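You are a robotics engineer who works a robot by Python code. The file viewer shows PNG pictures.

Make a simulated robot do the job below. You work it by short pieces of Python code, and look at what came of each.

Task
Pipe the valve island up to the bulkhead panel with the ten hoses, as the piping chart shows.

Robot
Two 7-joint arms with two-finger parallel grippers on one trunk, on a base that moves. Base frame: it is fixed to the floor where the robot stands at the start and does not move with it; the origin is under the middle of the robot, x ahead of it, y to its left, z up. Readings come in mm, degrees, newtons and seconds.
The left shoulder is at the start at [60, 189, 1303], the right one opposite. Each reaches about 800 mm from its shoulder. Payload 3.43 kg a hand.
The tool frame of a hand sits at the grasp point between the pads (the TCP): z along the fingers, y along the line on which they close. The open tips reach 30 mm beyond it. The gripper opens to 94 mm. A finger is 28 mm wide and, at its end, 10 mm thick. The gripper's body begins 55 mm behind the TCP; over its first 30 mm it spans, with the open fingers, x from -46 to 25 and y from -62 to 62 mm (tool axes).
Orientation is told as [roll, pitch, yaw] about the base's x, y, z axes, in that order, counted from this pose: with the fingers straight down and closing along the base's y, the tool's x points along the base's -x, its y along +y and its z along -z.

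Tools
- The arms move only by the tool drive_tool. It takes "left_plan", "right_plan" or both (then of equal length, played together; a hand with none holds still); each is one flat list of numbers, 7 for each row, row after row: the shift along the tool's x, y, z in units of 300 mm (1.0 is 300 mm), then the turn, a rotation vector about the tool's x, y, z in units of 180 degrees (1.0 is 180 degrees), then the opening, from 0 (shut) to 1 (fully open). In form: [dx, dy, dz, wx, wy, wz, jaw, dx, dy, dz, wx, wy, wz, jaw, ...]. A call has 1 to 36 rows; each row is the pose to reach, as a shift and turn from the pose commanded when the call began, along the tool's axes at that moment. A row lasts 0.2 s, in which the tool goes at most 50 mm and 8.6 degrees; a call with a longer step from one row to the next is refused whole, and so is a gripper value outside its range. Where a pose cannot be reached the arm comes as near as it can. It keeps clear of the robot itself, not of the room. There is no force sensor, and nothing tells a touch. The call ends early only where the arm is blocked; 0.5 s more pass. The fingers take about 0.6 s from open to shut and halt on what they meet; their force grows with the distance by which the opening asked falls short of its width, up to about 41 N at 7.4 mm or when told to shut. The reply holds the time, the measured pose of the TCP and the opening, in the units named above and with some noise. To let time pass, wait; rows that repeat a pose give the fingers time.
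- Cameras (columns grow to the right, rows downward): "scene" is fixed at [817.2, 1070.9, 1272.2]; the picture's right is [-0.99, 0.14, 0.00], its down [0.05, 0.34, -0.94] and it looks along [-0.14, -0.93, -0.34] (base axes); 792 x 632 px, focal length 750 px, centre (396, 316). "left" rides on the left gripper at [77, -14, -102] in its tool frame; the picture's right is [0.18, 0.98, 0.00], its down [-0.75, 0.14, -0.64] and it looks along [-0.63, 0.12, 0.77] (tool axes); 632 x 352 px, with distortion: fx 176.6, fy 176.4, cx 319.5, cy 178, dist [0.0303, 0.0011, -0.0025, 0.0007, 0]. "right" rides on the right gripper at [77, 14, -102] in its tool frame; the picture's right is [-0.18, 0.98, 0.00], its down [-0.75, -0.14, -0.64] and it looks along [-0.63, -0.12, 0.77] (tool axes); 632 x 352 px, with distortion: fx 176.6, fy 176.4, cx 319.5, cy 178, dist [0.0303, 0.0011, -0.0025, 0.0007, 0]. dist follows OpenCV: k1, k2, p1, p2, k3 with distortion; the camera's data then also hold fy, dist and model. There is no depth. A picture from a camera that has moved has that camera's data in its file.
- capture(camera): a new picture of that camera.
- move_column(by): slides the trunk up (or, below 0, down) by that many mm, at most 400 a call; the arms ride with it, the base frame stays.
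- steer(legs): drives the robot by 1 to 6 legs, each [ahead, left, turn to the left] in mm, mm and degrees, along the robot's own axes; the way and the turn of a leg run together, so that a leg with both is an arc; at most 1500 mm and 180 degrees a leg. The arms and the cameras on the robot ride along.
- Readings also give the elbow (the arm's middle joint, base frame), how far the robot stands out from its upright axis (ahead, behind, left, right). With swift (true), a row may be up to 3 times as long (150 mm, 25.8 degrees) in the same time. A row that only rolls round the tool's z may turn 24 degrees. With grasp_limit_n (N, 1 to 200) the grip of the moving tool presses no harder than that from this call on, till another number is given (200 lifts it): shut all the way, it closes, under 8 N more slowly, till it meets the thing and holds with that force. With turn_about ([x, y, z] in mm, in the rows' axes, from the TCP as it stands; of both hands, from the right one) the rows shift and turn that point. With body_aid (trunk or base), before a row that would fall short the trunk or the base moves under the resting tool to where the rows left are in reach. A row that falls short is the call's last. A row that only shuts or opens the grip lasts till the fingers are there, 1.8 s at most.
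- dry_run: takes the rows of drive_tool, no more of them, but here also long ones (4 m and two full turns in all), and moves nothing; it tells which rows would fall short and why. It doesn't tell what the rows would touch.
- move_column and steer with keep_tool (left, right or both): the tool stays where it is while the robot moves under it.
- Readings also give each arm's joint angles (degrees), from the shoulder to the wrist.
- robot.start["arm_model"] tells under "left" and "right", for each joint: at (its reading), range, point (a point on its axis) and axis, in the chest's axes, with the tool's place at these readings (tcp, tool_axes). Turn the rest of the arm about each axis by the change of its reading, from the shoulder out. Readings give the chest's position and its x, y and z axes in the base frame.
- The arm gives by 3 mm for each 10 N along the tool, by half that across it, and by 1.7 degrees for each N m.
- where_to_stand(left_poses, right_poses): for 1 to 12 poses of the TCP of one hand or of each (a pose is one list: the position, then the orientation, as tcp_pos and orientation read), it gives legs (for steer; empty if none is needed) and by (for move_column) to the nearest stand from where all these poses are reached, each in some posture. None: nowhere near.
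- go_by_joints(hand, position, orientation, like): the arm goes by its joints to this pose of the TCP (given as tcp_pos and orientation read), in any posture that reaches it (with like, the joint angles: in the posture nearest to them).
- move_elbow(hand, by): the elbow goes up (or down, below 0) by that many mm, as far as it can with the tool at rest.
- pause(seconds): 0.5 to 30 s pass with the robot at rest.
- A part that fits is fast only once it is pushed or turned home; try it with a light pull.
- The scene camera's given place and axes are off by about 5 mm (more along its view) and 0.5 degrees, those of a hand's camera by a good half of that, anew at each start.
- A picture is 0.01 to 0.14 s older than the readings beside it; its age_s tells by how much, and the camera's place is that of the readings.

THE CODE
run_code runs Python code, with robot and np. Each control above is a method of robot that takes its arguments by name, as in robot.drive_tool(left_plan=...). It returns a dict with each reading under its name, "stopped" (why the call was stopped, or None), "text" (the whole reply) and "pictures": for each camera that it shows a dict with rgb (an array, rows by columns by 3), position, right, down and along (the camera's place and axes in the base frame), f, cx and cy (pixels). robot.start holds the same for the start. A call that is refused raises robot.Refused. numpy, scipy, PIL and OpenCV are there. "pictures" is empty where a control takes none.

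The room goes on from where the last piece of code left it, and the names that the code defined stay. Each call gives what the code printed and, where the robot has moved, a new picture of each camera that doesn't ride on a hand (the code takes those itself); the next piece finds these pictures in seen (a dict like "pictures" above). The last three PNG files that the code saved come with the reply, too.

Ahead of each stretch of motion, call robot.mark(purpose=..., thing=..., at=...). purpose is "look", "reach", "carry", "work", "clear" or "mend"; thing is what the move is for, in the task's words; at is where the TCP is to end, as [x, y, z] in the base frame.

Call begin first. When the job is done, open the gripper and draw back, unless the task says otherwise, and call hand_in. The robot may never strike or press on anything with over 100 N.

Request:
begin()

```text
The code runs in /workdir/runs/start0.
clock: 0.0
left_tcp_pos: [346.8, 226.7, 1198.3]
left_orientation: [0.0, 0.1, 0.0]
left_width: 94.2
left_joint angles: [7.4, 4.0, 15.6, 123.3, 0.0, 37.1, -7.4]
left_elbow: [156.1, 199.5, 1599.5]
right_tcp_pos: [344.2, -64.6, 1190.8]
right_orientation: [0.0, 0.1, 0.0]
right_width: 94.0
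right_joint angles: [-23.5, 8.6, 14.5, 119.9, 0.0, 37.0, 23.5]
right_elbow: [170.3, -139.5, 1590.4]
trunk travel left (down, up): [-875.0, 115.0]
robot x, y, heading: [-0.7, -0.4, -0.2]
stands out: [397.0, 230.0, 289.0, 275.0]
chest position: [0.8, -0.5, 1303.0]
chest axes: [[1.0, 0.0, -0.001], [0.0, 1.0, -0.0004], [0.001, 0.0004, 1.0]]
at 0 s; pictures: scene
```

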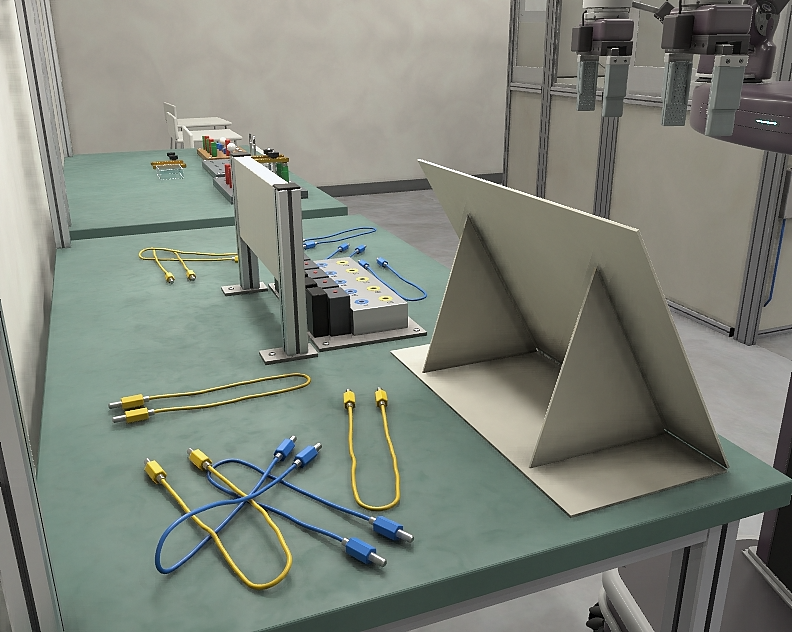

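```python
import json
from PIL import Image
st=robot.start
print(st.keys())
for k in st:
    if k not in('pictures',): print(k, st[k])
print({k:(v if k!='rgb' else v.shape) for k,v in st['pictures']['scene'].items()})
for c in ['left','right']:
    r=robot.capture(camera=c)
    p=r['pictures'][c]
    print({k:(v if k!='rgb' else v.shape) for k,v in p.items()})
    Image.fromarray(p['rgb']).resize((1264,704),Image.LANCZOS).save(f'{c}0.png')
Image.fromarray(st['pictures']['scene']['rgb']).resize((1584,1264),Image.LANCZOS).save('scene0.png')
```

```text
dict_keys(['stopped', 'text', 'clock', 'left_tcp_pos', 'left_orientation', 'left_width', 'left_joint angles', 'left_elbow', 'right_tcp_pos', 'right_orientation', 'right_width', 'right_joint angles', 'right_elbow', 'trunk travel left (down, up)', 'robot x, y, heading', 'stands out', 'chest position', 'chest axes', 'pictures', 'arm_model'])
stopped None
text clock: 0.0
left_tcp_pos: [346.8, 226.7, 1198.3]
left_orientation: [0.0, 0.1, 0.0]
left_width: 94.2
left_joint angles: [7.4, 4.0, 15.6, 123.3, 0.0, 37.1, -7.4]
left_elbow: [156.1, 199.5, 1599.5]
right_tcp_pos: [344.2, -64.6, 1190.8]
right_orientation: [0.0, 0.1, 0.0]
right_width: 94.0
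right_joint angles: [-23.5, 8.6, 14.5, 119.9, 0.0, 37.0, 23.5]
right_elbow: [170.3, -139.5, 1590.4]
trunk travel left (down, up): [-875.0, 115.0]
robot x, y, heading: [-0.7, -0.4, -0.2]
stands out: [397.0, 230.0, 289.0, 275.0]
chest position: [0.8, -0.5, 1303.0]
chest axes: [[1.0, 0.0, -0.001], [0.0, 1.0, -0.0004], [0.001, 0.0004, 1.0]]
clock 0.0
left_tcp_pos [346.8, 226.7, 1198.3]
left_orientation [0.0, 0.1, 0.0]
left_width 94.2
left_joint angles [7.4, 4.0, 15.6, 123.3, 0.0, 37.1, -7.4]
left_elbow [156.1, 199.5, 1599.5]
right_tcp_pos [344.2, -64.6, 1190.8]
right_orientation [0.0, 0.1, 0.0]
right_width 94.0
right_joint angles [-23.5, 8.6, 14.5, 119.9, 0.0, 37.0, 23.5]
right_elbow [170.3, -139.5, 1590.4]
trunk travel left (down, up) [-875.0, 115.0]
robot x, y, heading [-0.7, -0.4, -0.2]
stands out [397.0, 230.0, 289.0, 275.0]
chest position [0.8, -0.5, 1303.0]
chest axes [[1.0, 0.0, -0.001], [0.0, 1.0, -0.0004], [0.001, 0.0004, 1.0]]
arm_model {'left': {'at': [7.43, 4.01, 15.6, 123.27, 0.0, 37.13, -7.43], 'range': [[-129.0, 129.0], [-18.0, 155.0], [-26.0, 95.0], [2.0, 147.0], [-164.0, 164.0], [-115.0, 55.0], [-172.0, 172.0]], 'point': [[58.8, 188.3, -99.5], [58.7, 188.3, 0.5], [69.6, 189.7, 158.9], [154.7, 200.7, 296.9], [233.9, 211.1, 248.9], [344.2, 225.5, 102.4], [344.2, 225.5, 32.4]], 'axis': [[-0.001, -0.0004, 1.0], [-0.1292, 0.9916, 0.0003], [-0.1292, 0.9916, 0.0003], [-0.1292, 0.9916, 0.0003], [-0.5993, -0.0783, 0.7967], [-0.1292, 0.9916, 0.0003], [-0.0009, -0.0004, 1.0]], 'slides': [False, False, False, False, False, False, False], 'tcp': [344.3, 225.5, -102.6], 'tool_axes': [[-1.0, 0.0001, -0.0009], [0.0001, 1.0, 0.0004], [0.0009, 0.0004, -1.0]]}, 'right': {'at': [-23.47, 8.62, 14.48, 119.95, 0.0, 36.96, 23.47], 'range': [[-129.0, 129.0], [-18.0, 155.0], [-26.0,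 95.0], [2.0, 147.0], [-164.0, 164.0], [-115.0, 55.0], [-172.0, 172.0]], 'point': [[58.8, -189.3, -99.6], [58.7, -189.4, 0.4], [80.4, -180.0, 157.4], [166.7, -142.5, 289.9], [239.9, -110.7, 241.7], [341.4, -66.6, 94.8], [341.5, -66.6, 24.8]], 'axis': [[0.001, 0.0004, -1.0], [-0.3982, 0.9173, 0.0], [-0.3982, 0.9173, 0.0], [-0.3982, 0.9173, 0.0], [0.5522, 0.2397, -0.7985], [-0.3982, 0.9173, 0.0], [0.0009, 0.0004, -1.0]], 'slides': [False, False, False, False, False, False, False], 'tcp': [341.6, -66.6, -110.2], 'tool_axes': [[-1.0, 0.0, -0.0009], [0.0, 1.0, 0.0004], [0.0009, 0.0004, -1.0]]}}
{'position': array([ 817.2, 1070.9, 1272.2]), 'right': array([-0.9895,  0.1442,  0.    ]), 'down': array([ 0.0493,  0.3382, -0.9398]), 'along': array([-0.1356, -0.9299, -0.3418]), 'f': 750.3, 'cx': 396.0, 'cy': 316.0, 'age_s': 0.102, 'rgb': (632, 792, 3)}
{'position': array([ 268.9,  213.1, 1300.9]), 'right': array([-0.1834,  0.983 , -0.0012]), 'down': array([0.7538, 0.1414, 0.6417]), 'along': array([ 0.6311,  0.1167, -0.7669]), 'f': 176.6, 'cx': 319.5, 'cy': 178.0, 'fy': 176.4, 'dist': array([ 0.0303,  0.0011, -0.0025,  0.0007,  0.    ]), 'model': 'radial', 'age_s': 0.121, 'rgb': (352, 632, 3)}
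{'position': array([ 266.5,  -51.7, 1292.1]), 'right': array([1.859e-01, 9.826e-01, 1.000e-04]), 'down': array([ 0.7545, -0.1429,  0.6406]), 'along': array([ 0.6294, -0.119 , -0.7679]), 'f': 176.6, 'cx': 319.5, 'cy': 178.0, 'fy': 176.4, 'dist': array([ 0.0303,  0.0011, -0.0025,  0.0007,  0.    ]), 'model': 'radial', 'age_s': 0.11, 'rgb': (352, 632, 3)}
at 0 s; pictures: left0.png, right0.png, scene0.png
```

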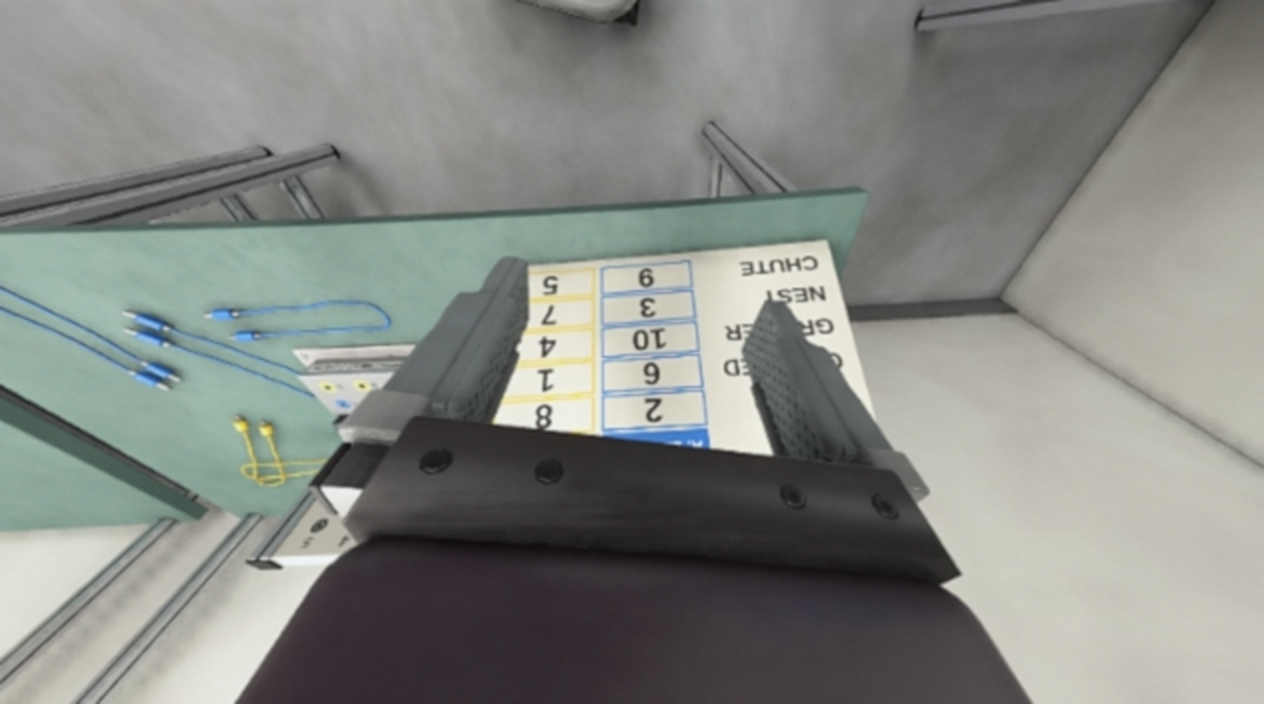

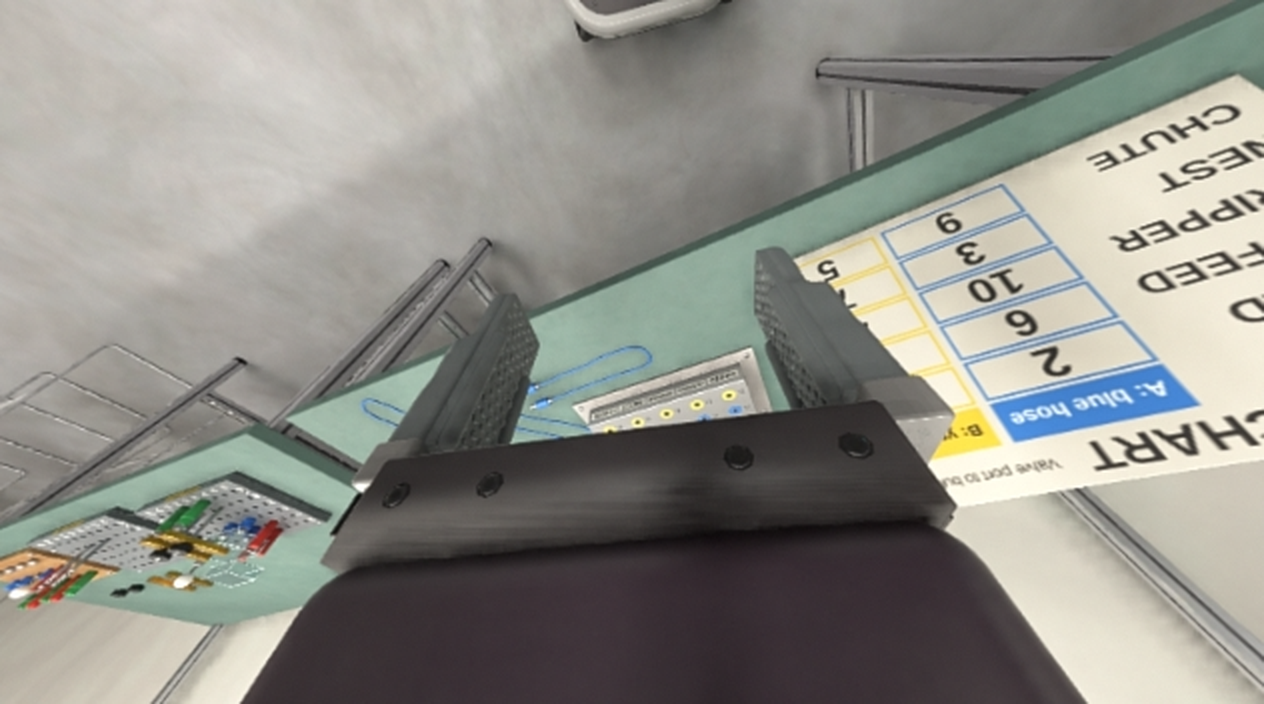

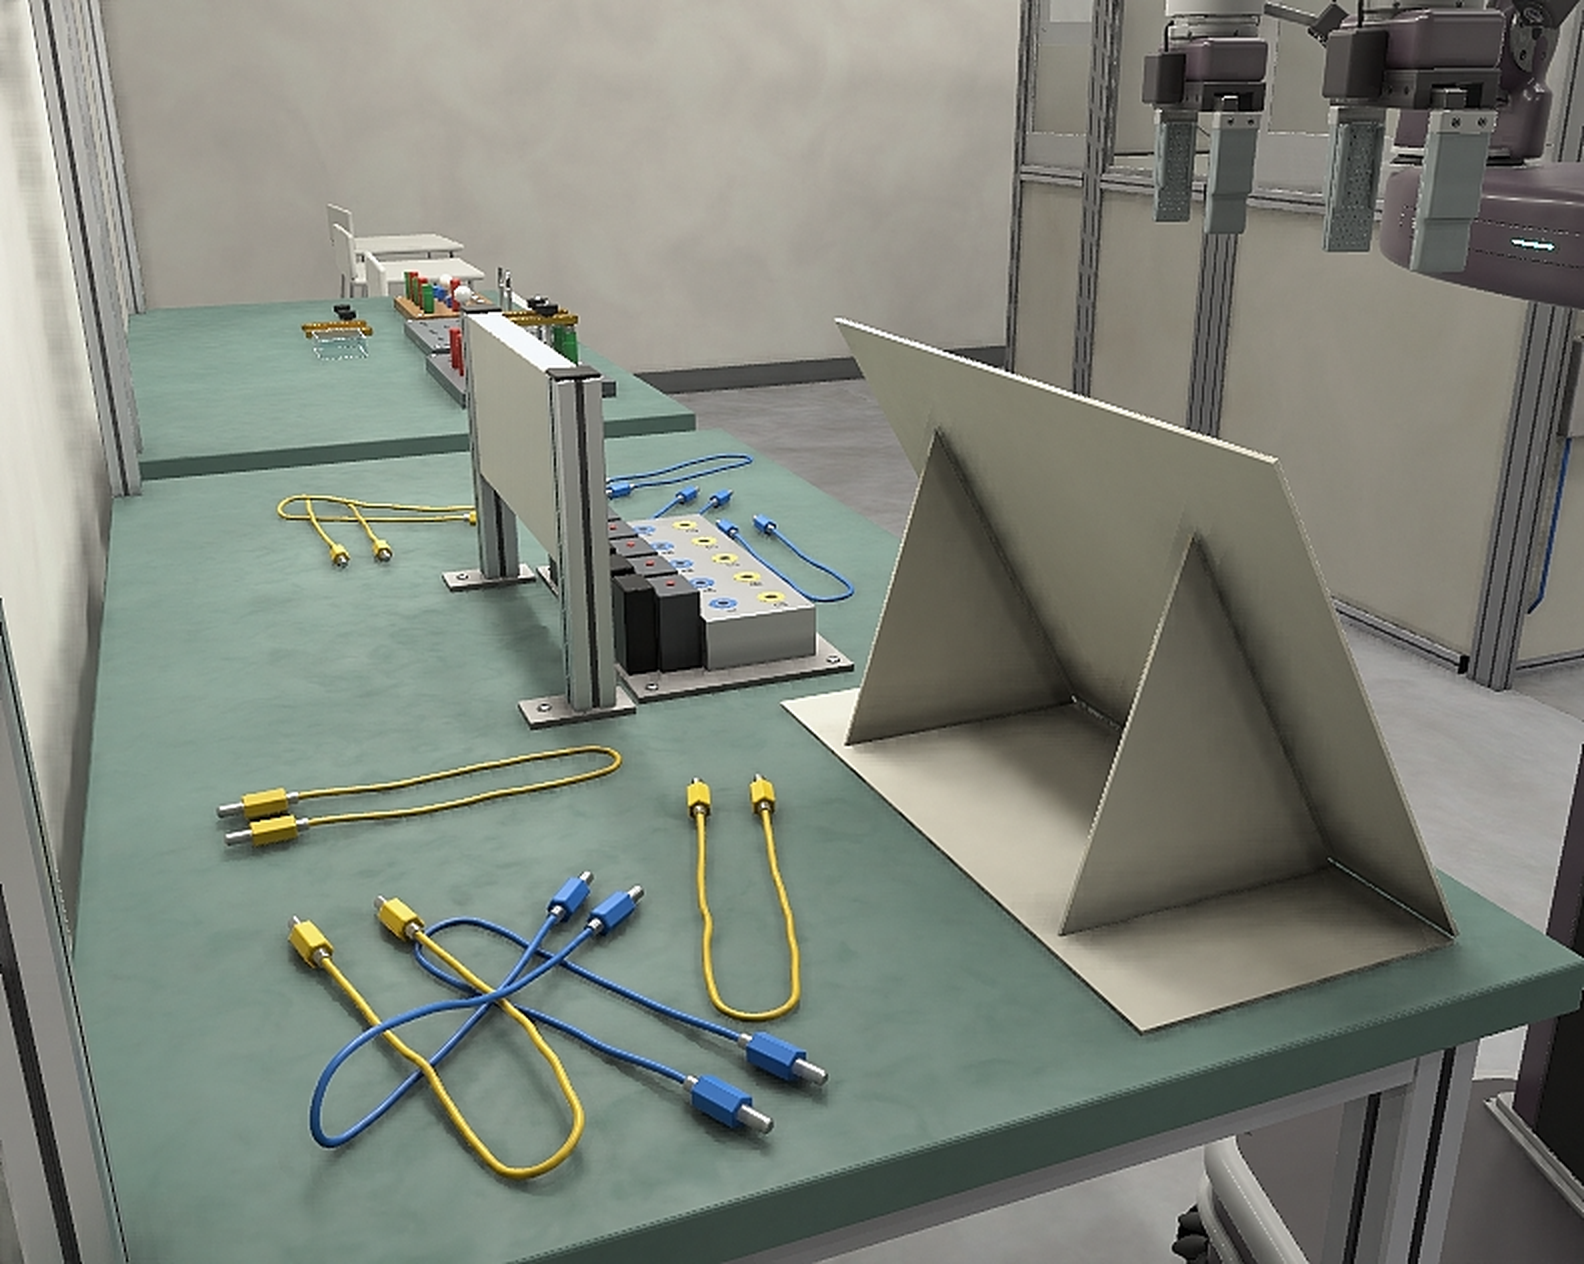

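```python
import cv2, pickle
from scipy.spatial.transform import Rotation as Rot
from PIL import ImageDraw
np.set_printoptions(precision=2,suppress=True,linewidth=160)
def K_of(p):
    return np.array([[p['f'],0,p['cx']],[0,p.get('fy',p['f']),p['cy']],[0,0,1.]])
def D_of(p): return np.array(p.get('dist',np.zeros(5)),float)
def Rc(p):
    M=np.array([p['right'],p['down'],p['along']],float).T
    U,S,Vt=np.linalg.svd(M); return U@Vt
def ray(p,u,v):
    q=cv2.undistortPointsIter(np.array([[[u,v]]],float),K_of(p),D_of(p),None,None,(3,50,1e-9))[0,0]
    d=Rc(p)@np.array([q[0],q[1],1.]); return np.array(p['position'],float), d/np.linalg.norm(d)
def proj(p,X):
    X=np.atleast_2d(np.array(X,float)); Xc=(X-p['position'])@Rc(p)
    uv,_=cv2.projectPoints(Xc,np.zeros(3),np.zeros(3),K_of(p),D_of(p)); return uv[:,0,:]
def onz(p,u,v,z):
    o,d=ray(p,u,v); return o+d*(z-o[2])/d[2]
def tri(obs):
    A=np.zeros((3,3));b=np.zeros(3);rs=[]
    for p,u,v in obs:
        o,d=ray(p,u,v);M=np.eye(3)-np.outer(d,d);A+=M;b+=M@o;rs.append((o,M))
    X=np.linalg.solve(A,b); return X,[round(float(np.linalg.norm(M@(X-o))),1) for o,M in rs]
def cap(c,n=1):
    ps=[robot.capture(camera=c)['pictures'][c] for i in range(n)]
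    p=dict(ps[0]); 
    if n>1:
        p['rgb']=np.mean([q['rgb'].astype(float) for q in ps],0).round().astype(np.uint8)
        for k in['position','right','down','along']: p[k]=np.mean([q[k] for q in ps],0)
    return p
def crop(p,x0,y0,x1,y1,s,name,rot=False,grid=20,pts=None):
    im=Image.fromarray(p['rgb'][y0:y1,x0:x1]).resize((int((x1-x0)*s),int((y1-y0)*s)),Image.BICUBIC)
    d=ImageDraw.Draw(im)
    if pts is not None:
        for u,v in pts:
            X=(u-x0+.5)*s;Y=(v-y0+.5)*s; d.line([X-4,Y,X+4,Y],fill='red'); d.line([X,Y-4,X,Y+4],fill='red')
    if rot: im=im.rotate(180)
    elif grid:
        for x in range((x0//grid+1)*grid,x1,grid):
            X=(x-x0+.5)*s; d.line([X,0,X,6],fill='red'); d.text((X+2,6),str(x),fill='red')
        for y in range((y0//grid+1)*grid,y1,grid):
            Y=(y-y0+.5)*s; d.line([0,Y,6,Y],fill='red'); d.text((8,Y-5),str(y),fill='red')
    im.save(name)
S0=cap('scene',6);L0=cap('left',6);R0=cap('right',6)
crop(L0,0,90,460,300,3.4,'a.png');crop(R0,160,20,632,270,3.3,'b.png',rot=True);crop(S0,120,200,460,380,4.6,'c.png')
```

```text
at 0 s; pictures: a.png, b.png, c.png
```

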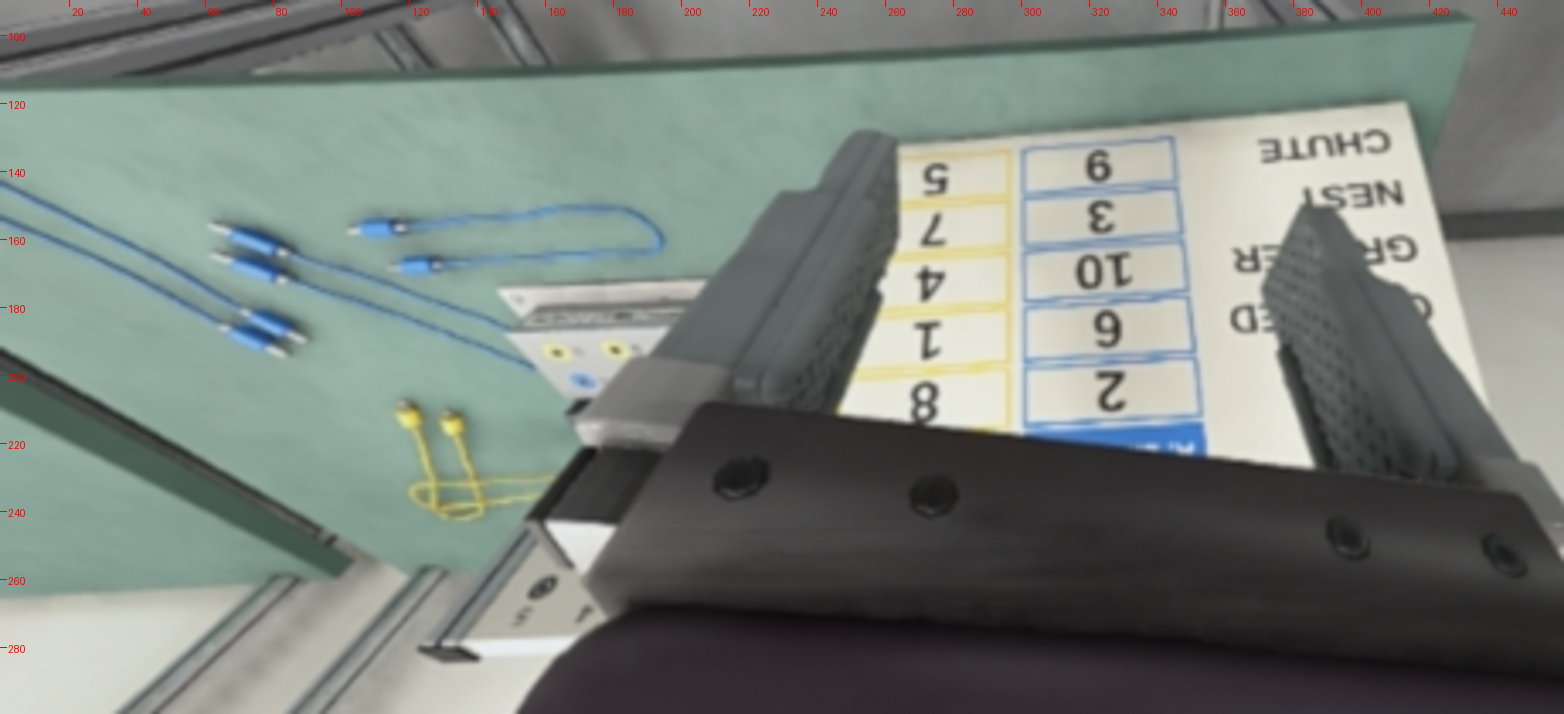

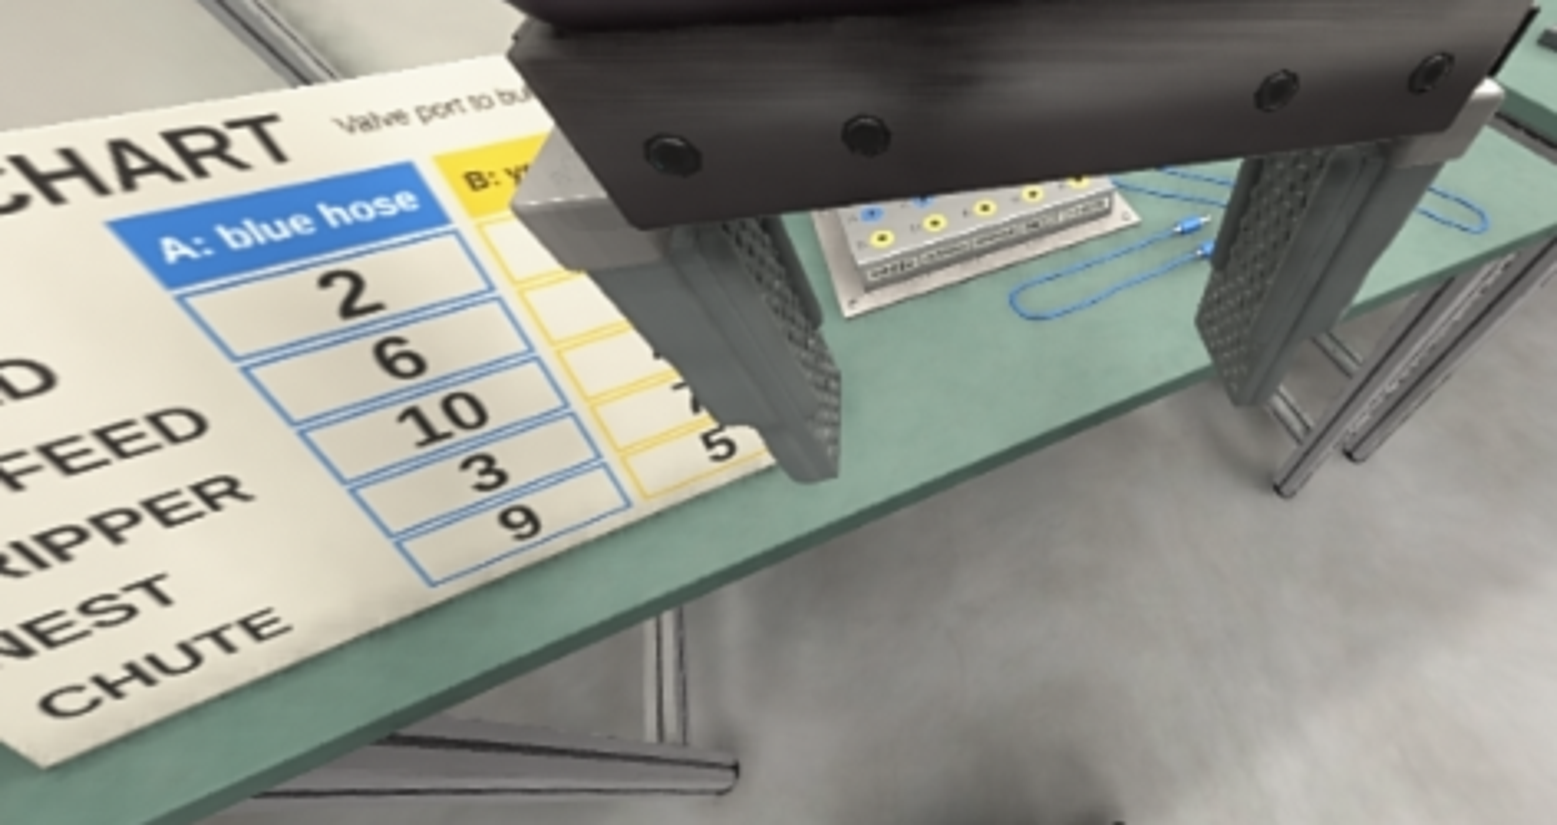

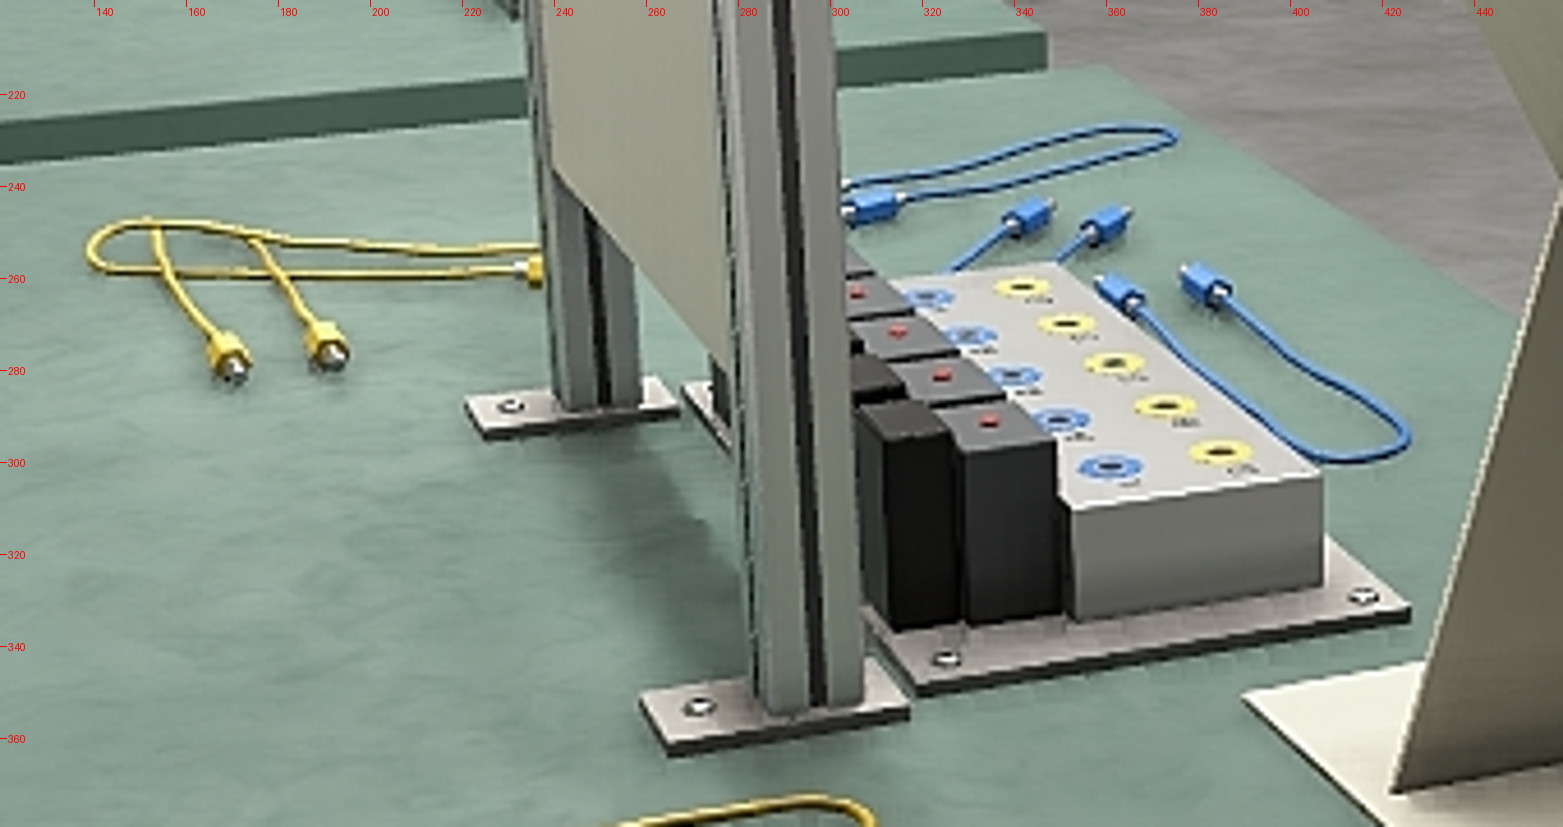

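```python
for n,o in dict(Y5=[(S0,341.5,261.8),(L0,163.3,193)],Y4=[(S0,351.3,269.8),(L0,180.3,192)],B5=[(S0,321,264),(L0,171,201.5)],
 plug=[(S0,381.5,261),(L0,109,156.5)],plug2=[(S0,362.5,263),(L0,123,167.5)],plug3=[(S0,359.5,248.5),(L0,74,160)],plug4=[(S0,343,246.5),(L0,73,168.5)],
 chart=[(S0,727,469),(L0,413,119.5)],loop=[(S0,419,298.5),(L0,194,160)],ypl=[(S0,190,273),(L0,132.5,214)],
 post=[(S0,233,156),(L0,123,280.5)]).items(): print(n,*tri(o))
crop(S0,90,350,440,610,4.2,'a.png');crop(R0,160,150,420,240,6,'b.png')
```

```text
Y5 [ 729.98 -176.97  917.49] [0.5, 0.5]
Y4 [ 717.35 -128.16  916.8 ] [0.6, 0.6]
B5 [ 765.74 -167.37  917.83] [0.4, 0.4]
plug [ 645.66 -298.69  882.15] [0.3, 0.3]
plug2 [ 682.51 -284.76  882.06] [1.5, 1.5]
plug3 [ 677.75 -393.88  882.02] [0.7, 0.7]
plug4 [ 709.83 -413.48  882.84] [0.1, 0.1]
chart [395.43 470.64 870.94] [1.1, 1.1]
loop [612.85 -81.69 879.76] [3.0, 3.0]
ypl [1019.14 -453.67  819.31] [9.5, 9.5]
post [ 903.25 -220.54 1095.3 ] [0.2, 0.2]
at 0 s; pictures: a.png, b.png
```

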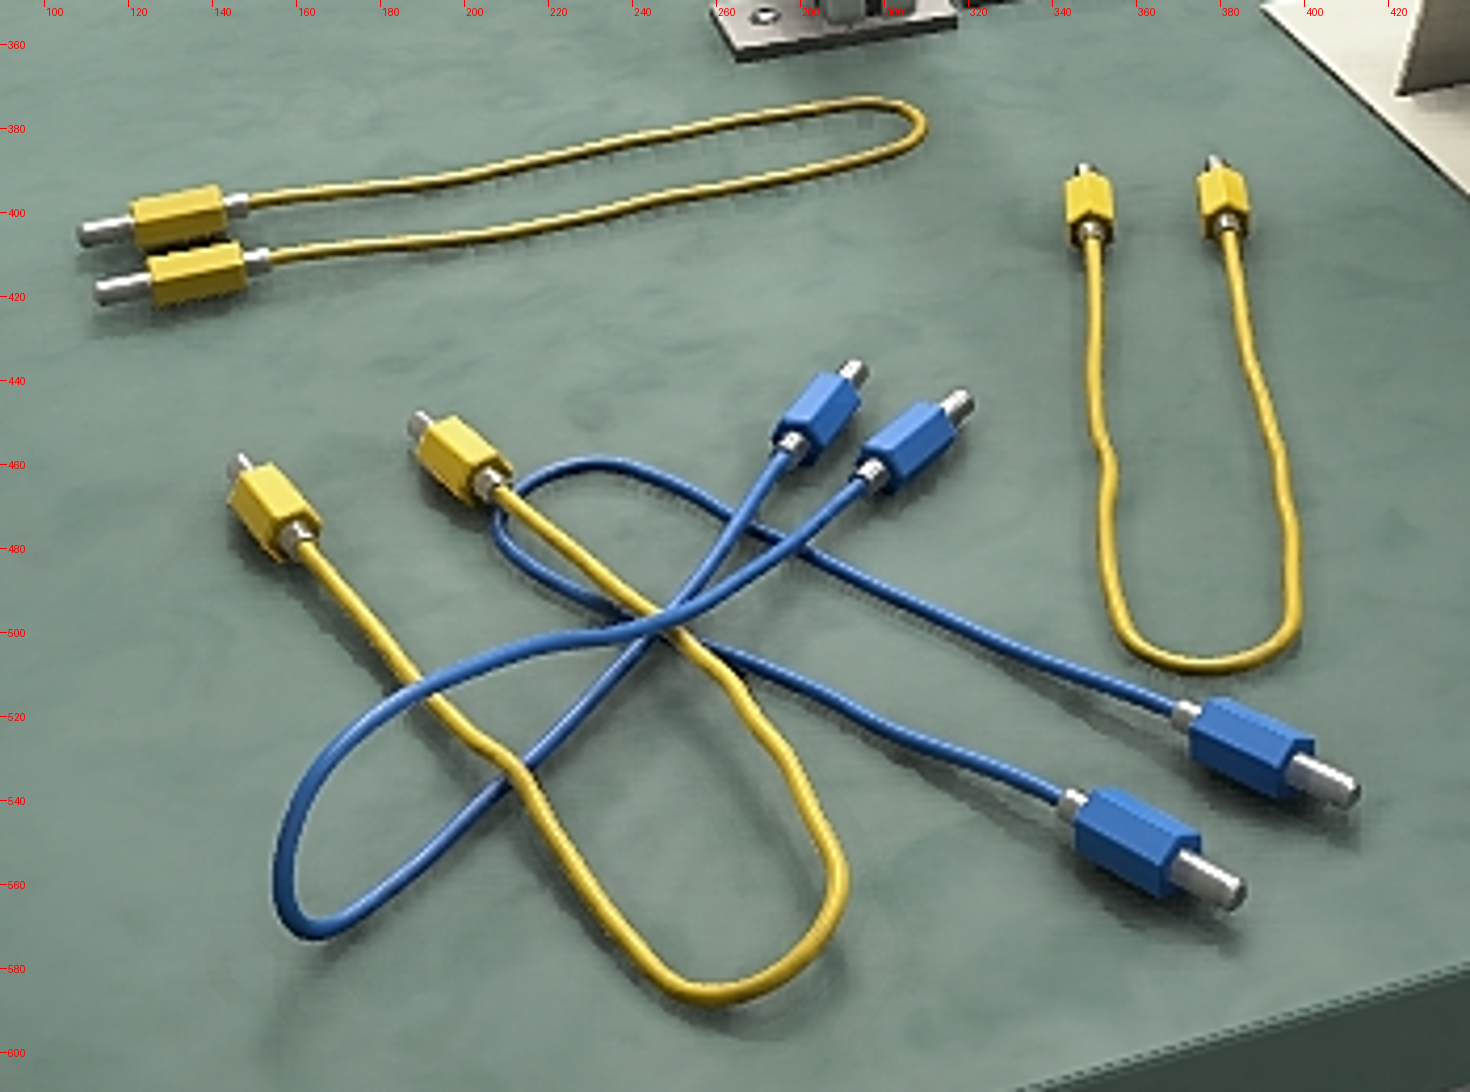

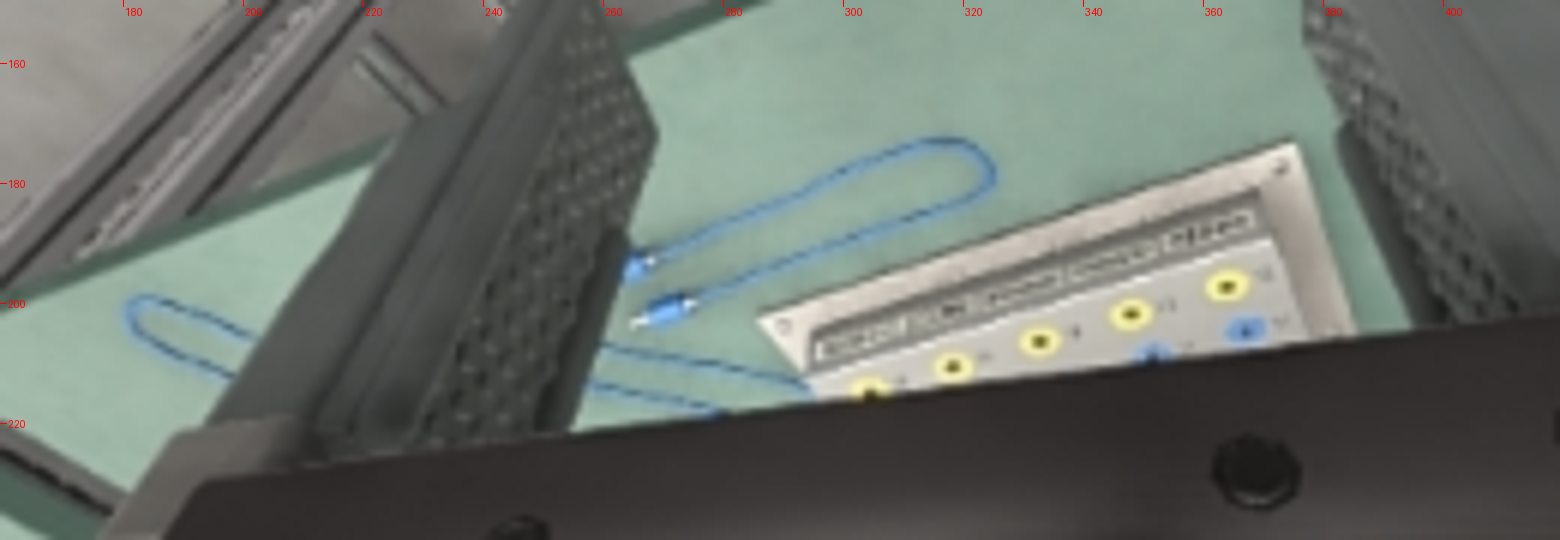

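```python
def ortho(p,z,x0,x1,y0,y1,res,name=None,grid=100):
    xs=np.arange(x1,x0,-res); ys=np.arange(y1,y0,-res)   # up=+x, left=+y
    X,Y=np.meshgrid(xs,ys,indexing='ij')
    P=np.stack([X.ravel(),Y.ravel(),np.full(X.size,z)],1)
    Xc=(P-p['position'])@Rc(p); ok=Xc[:,2]>1
    x=Xc[:,0]/Xc[:,2];y=Xc[:,1]/Xc[:,2];k1,k2,p1,p2,k3=D_of(p);r2=x*x+y*y
    f=1+k1*r2+k2*r2*r2
    xd=x*f+2*p1*x*y+p2*(r2+2*x*x);yd=y*f+p1*(r2+2*y*y)+2*p2*x*y
    u=p['f']*xd+p['cx'];v=p.get('fy',p['f'])*yd+p['cy'];u[~ok]=-1
    im=cv2.remap(p['rgb'],u.reshape(X.shape).astype(np.float32),v.reshape(X.shape).astype(np.float32),cv2.INTER_CUBIC)
    im=Image.fromarray(im);d=ImageDraw.Draw(im)
    if grid:
        for x in range(int(np.ceil(x0/grid))*grid,int(x1),grid):
            for y in range(int(np.ceil(y0/grid))*grid,int(y1),grid):
                U=(y1-y)/res;V=(x1-x)/res; d.line([U-3,V,U+3,V],fill='red');d.line([U,V-3,U,V+3],fill='red')
            d.text((2,(x1-x)/res-5),str(x),fill='red')
        for y in range(int(np.ceil(y0/grid))*grid,int(y1),grid): d.text(((y1-y)/res-8,2),str(y),fill='red')
    if name: im.save(name)
    return im
ortho(S0,876,250,1350,-850,650,1,'a.png');ortho(L0,876,250,1350,-850,650,1.5,'b.png');ortho(R0,876,250,1350,-850,650,1.5,'c.png')
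```

```text
at 0 s; pictures: a.png, b.png, c.png
```

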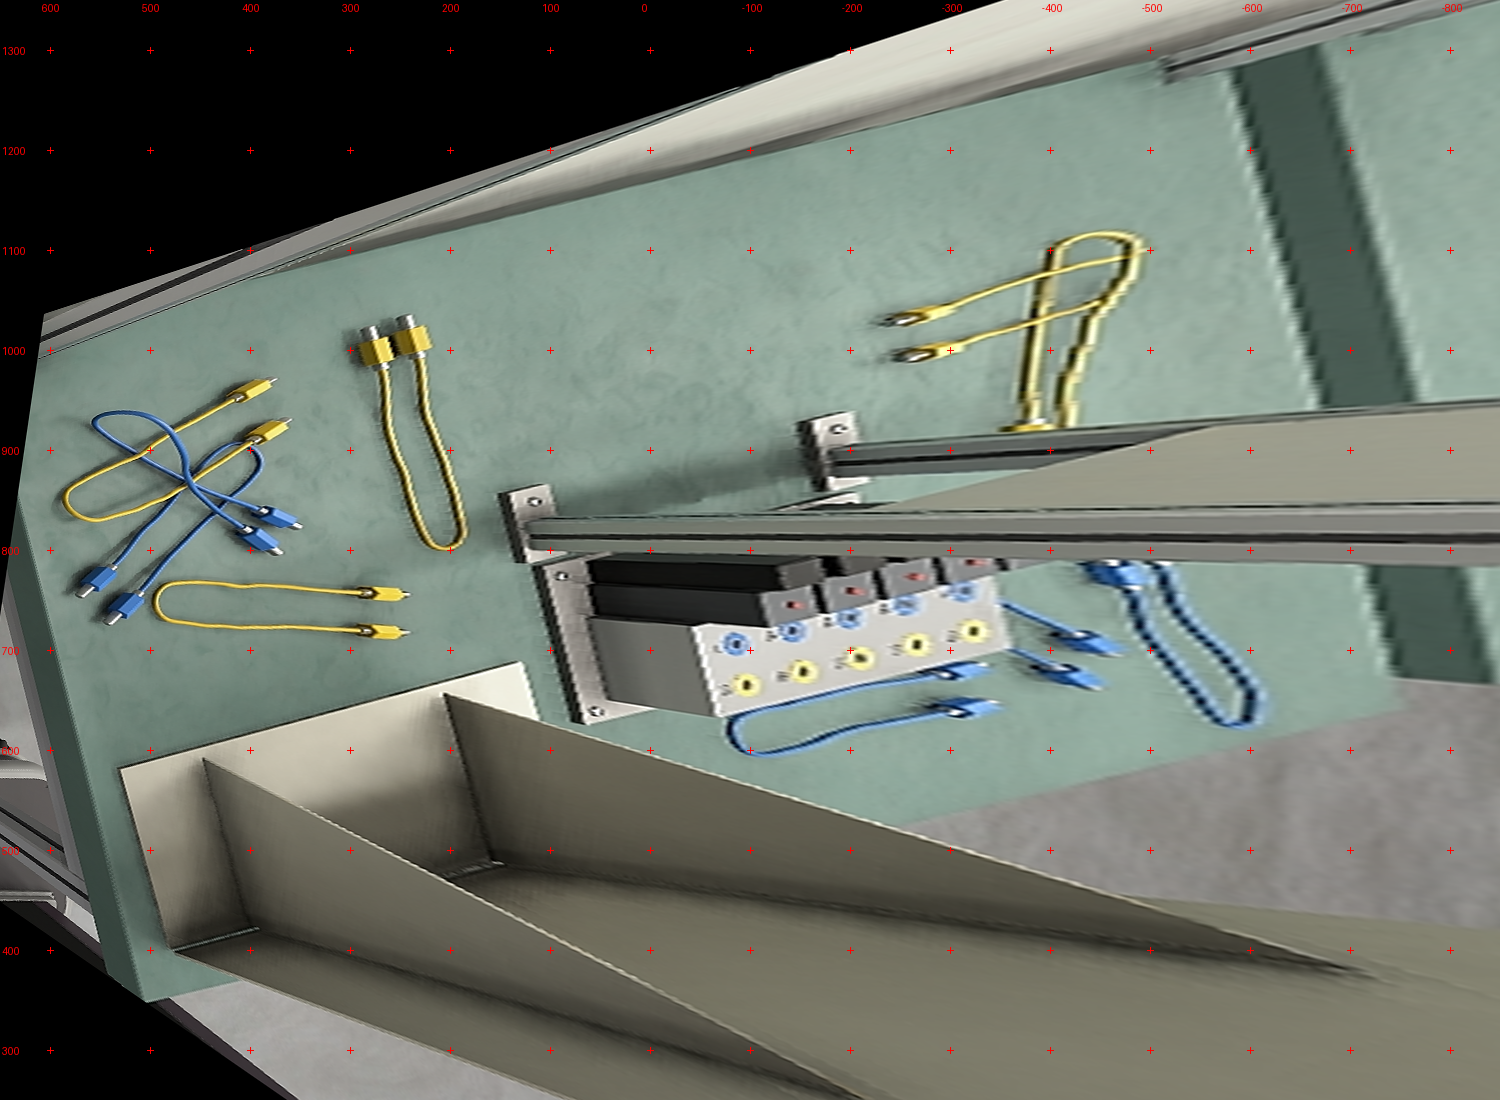

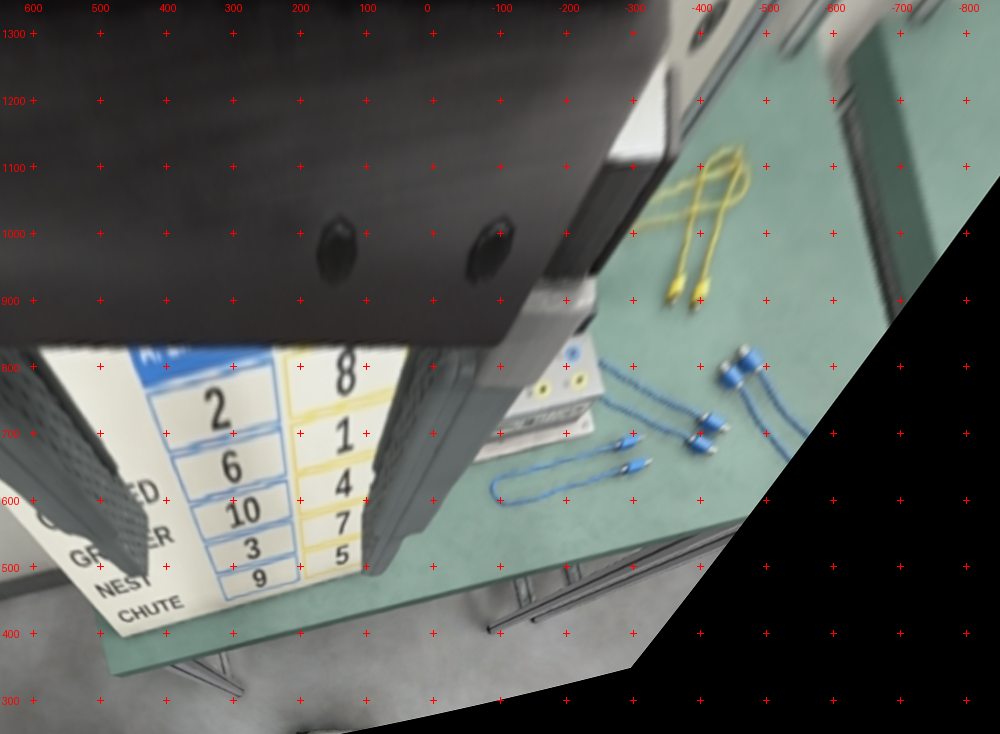

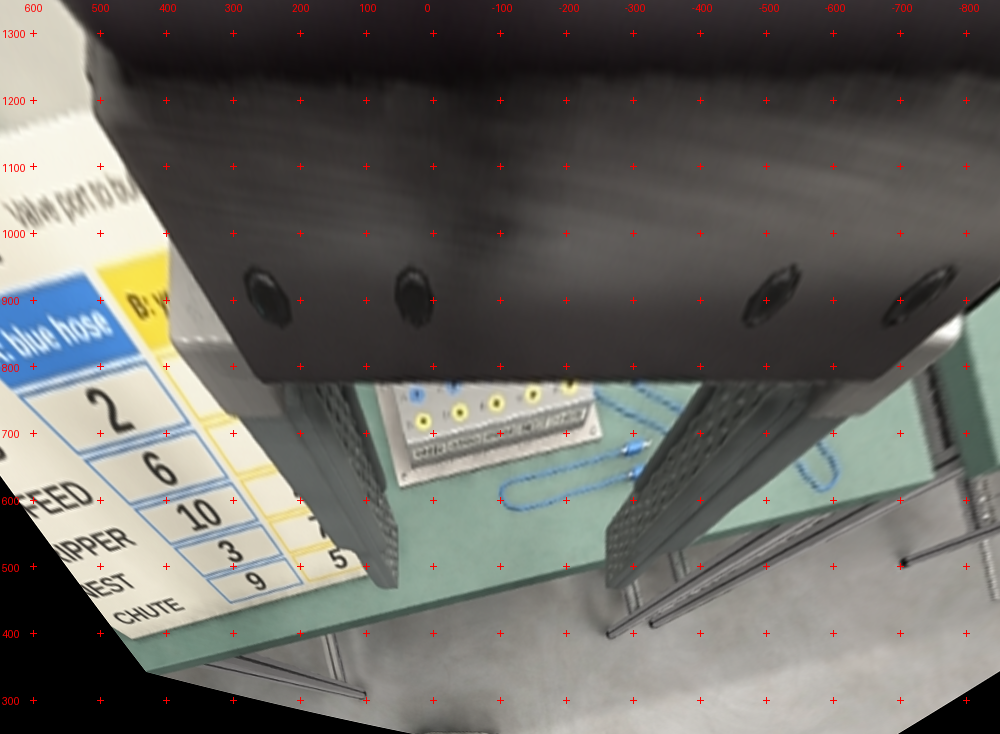

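```python
TH=np.radians(13.3)
RT=Rot.from_euler('z',TH).as_matrix()
def toT(X): return np.array(X,float)@RT
def fromT(X): return np.array(X,float)@RT.T
def onplaneT(p,u,v,ax,val):
    o,d=ray(p,u,v);o=toT(o);d=toT(d);return o+d*(val-o[ax])/d[ax]
print('chart base', [toT(onz(S0,*q,874)) for q in [(727,469),(571,515),(390,351)]])
print('chart top near',onplaneT(S0,638,230,1,365),'far',onplaneT(S0,418,159,1,-34))
print('table corners',[toT(onz(S0,*q,872)) for q in [(360,214),(792,479),(57,250),(37,480)]], toT(onz(L0,430,93,872)))
print('post feet',[toT(onz(S0,*q,878)) for q in [(296,353),(307,352),(285,354),(250,287)]])
print('post top',[onplaneT(S0,*q,1,-70) for q in [(288,189),(300,189),(276,189)]])
print('ports',[toT(onz(S0,*q,917)) for q in [(341.5,261.8),(351.3,269.8),(362,278.3),(373,287.6),(384.7,297.6),(321,264),(330.3,272.3),(339.8,281),(350,290.8),(360.8,300.8)]])
def ony(p,u,v,y):
    o,d=ray(p,u,v);return o+d*(y-o[1])/d[1]
for y in(0,60,120): print('column',y,ony(S0,762,520,y),ony(S0,757,560,y),'chest',ony(S0,690,110,y),ony(S0,720,138,y),'base',ony(S0,602,580,y))
for z in (100,200,300): print(z,onz(R0,322,19,z),onz(L0,300,11,z))
crop(S0,540,0,792,180,6,'a.png');crop(S0,560,440,792,632,5,'b.png')
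```

```text
chart base [array([496.39, 371.45, 874.  ]), array([684.99, 380.09, 874.  ]), array([698.24, -35.85, 874.  ])]
chart top near [ 633.65  365.   1127.54] far [ 659.96  -34.   1133.51]
table corners [array([ 446.39, -893.5 ,  872.  ]), array([448.41, 406.64, 872.  ]), array([1139.22, -795.34,  872.  ]), array([1134.18,  137.14,  872.  ])] [435.02 384.8  872.  ]
post feet [array([822.54, -67.19, 878.  ]), array([807.77, -65.11, 878.  ]), array([837.21, -69.26, 878.  ]), array([ 822.53, -381.73,  878.  ])]
post top [array([ 821.75,  -70.  , 1099.99]), array([ 806.32,  -70.  , 1098.95]), array([ 836.99,  -70.  , 1101.02])]
ports [array([ 668.93, -343.43,  917.  ]), array([ 668.57, -290.91,  917.  ]), array([ 667.78, -238.86,  917.  ]), array([ 668.  , -186.45,  917.  ]), array([ 668.39, -134.44,  917.  ]), array([ 705.73, -343.21,  917.  ]), array([ 705.36, -289.86,  917.  ]), array([ 705.36, -238.07,  917.  ]), array([ 706.07, -184.37,  917.  ]), array([ 706.21, -133.57,  917.  ])]
column 0 [-26.64   0.   438.91] [-32.67   0.   348.47] chest [ 222.23    0.   1179.37] [ 168.07    0.   1137.94] base [275.87   0.   338.58]
column 60 [ 20.64  60.   485.6 ] [ 14.95  60.   400.23] chest [ 255.57   60.   1184.57] [ 204.44   60.   1145.47] base [306.2   60.   390.89]
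column 120 [ 67.92 120.   532.29] [ 62.56 120.   451.98] chest [ 288.9   120.   1189.77] [ 240.81  120.   1152.99] base [336.53 120.   443.2 ]
100 [241.27 -34.67 100.  ] [233.62 107.92 100.  ]
200 [243.38 -36.1  200.  ] [236.56 116.67 200.  ]
300 [245.5  -37.53 300.  ] [239.49 125.43 300.  ]
at 0 s; pictures: a.png, b.png
```

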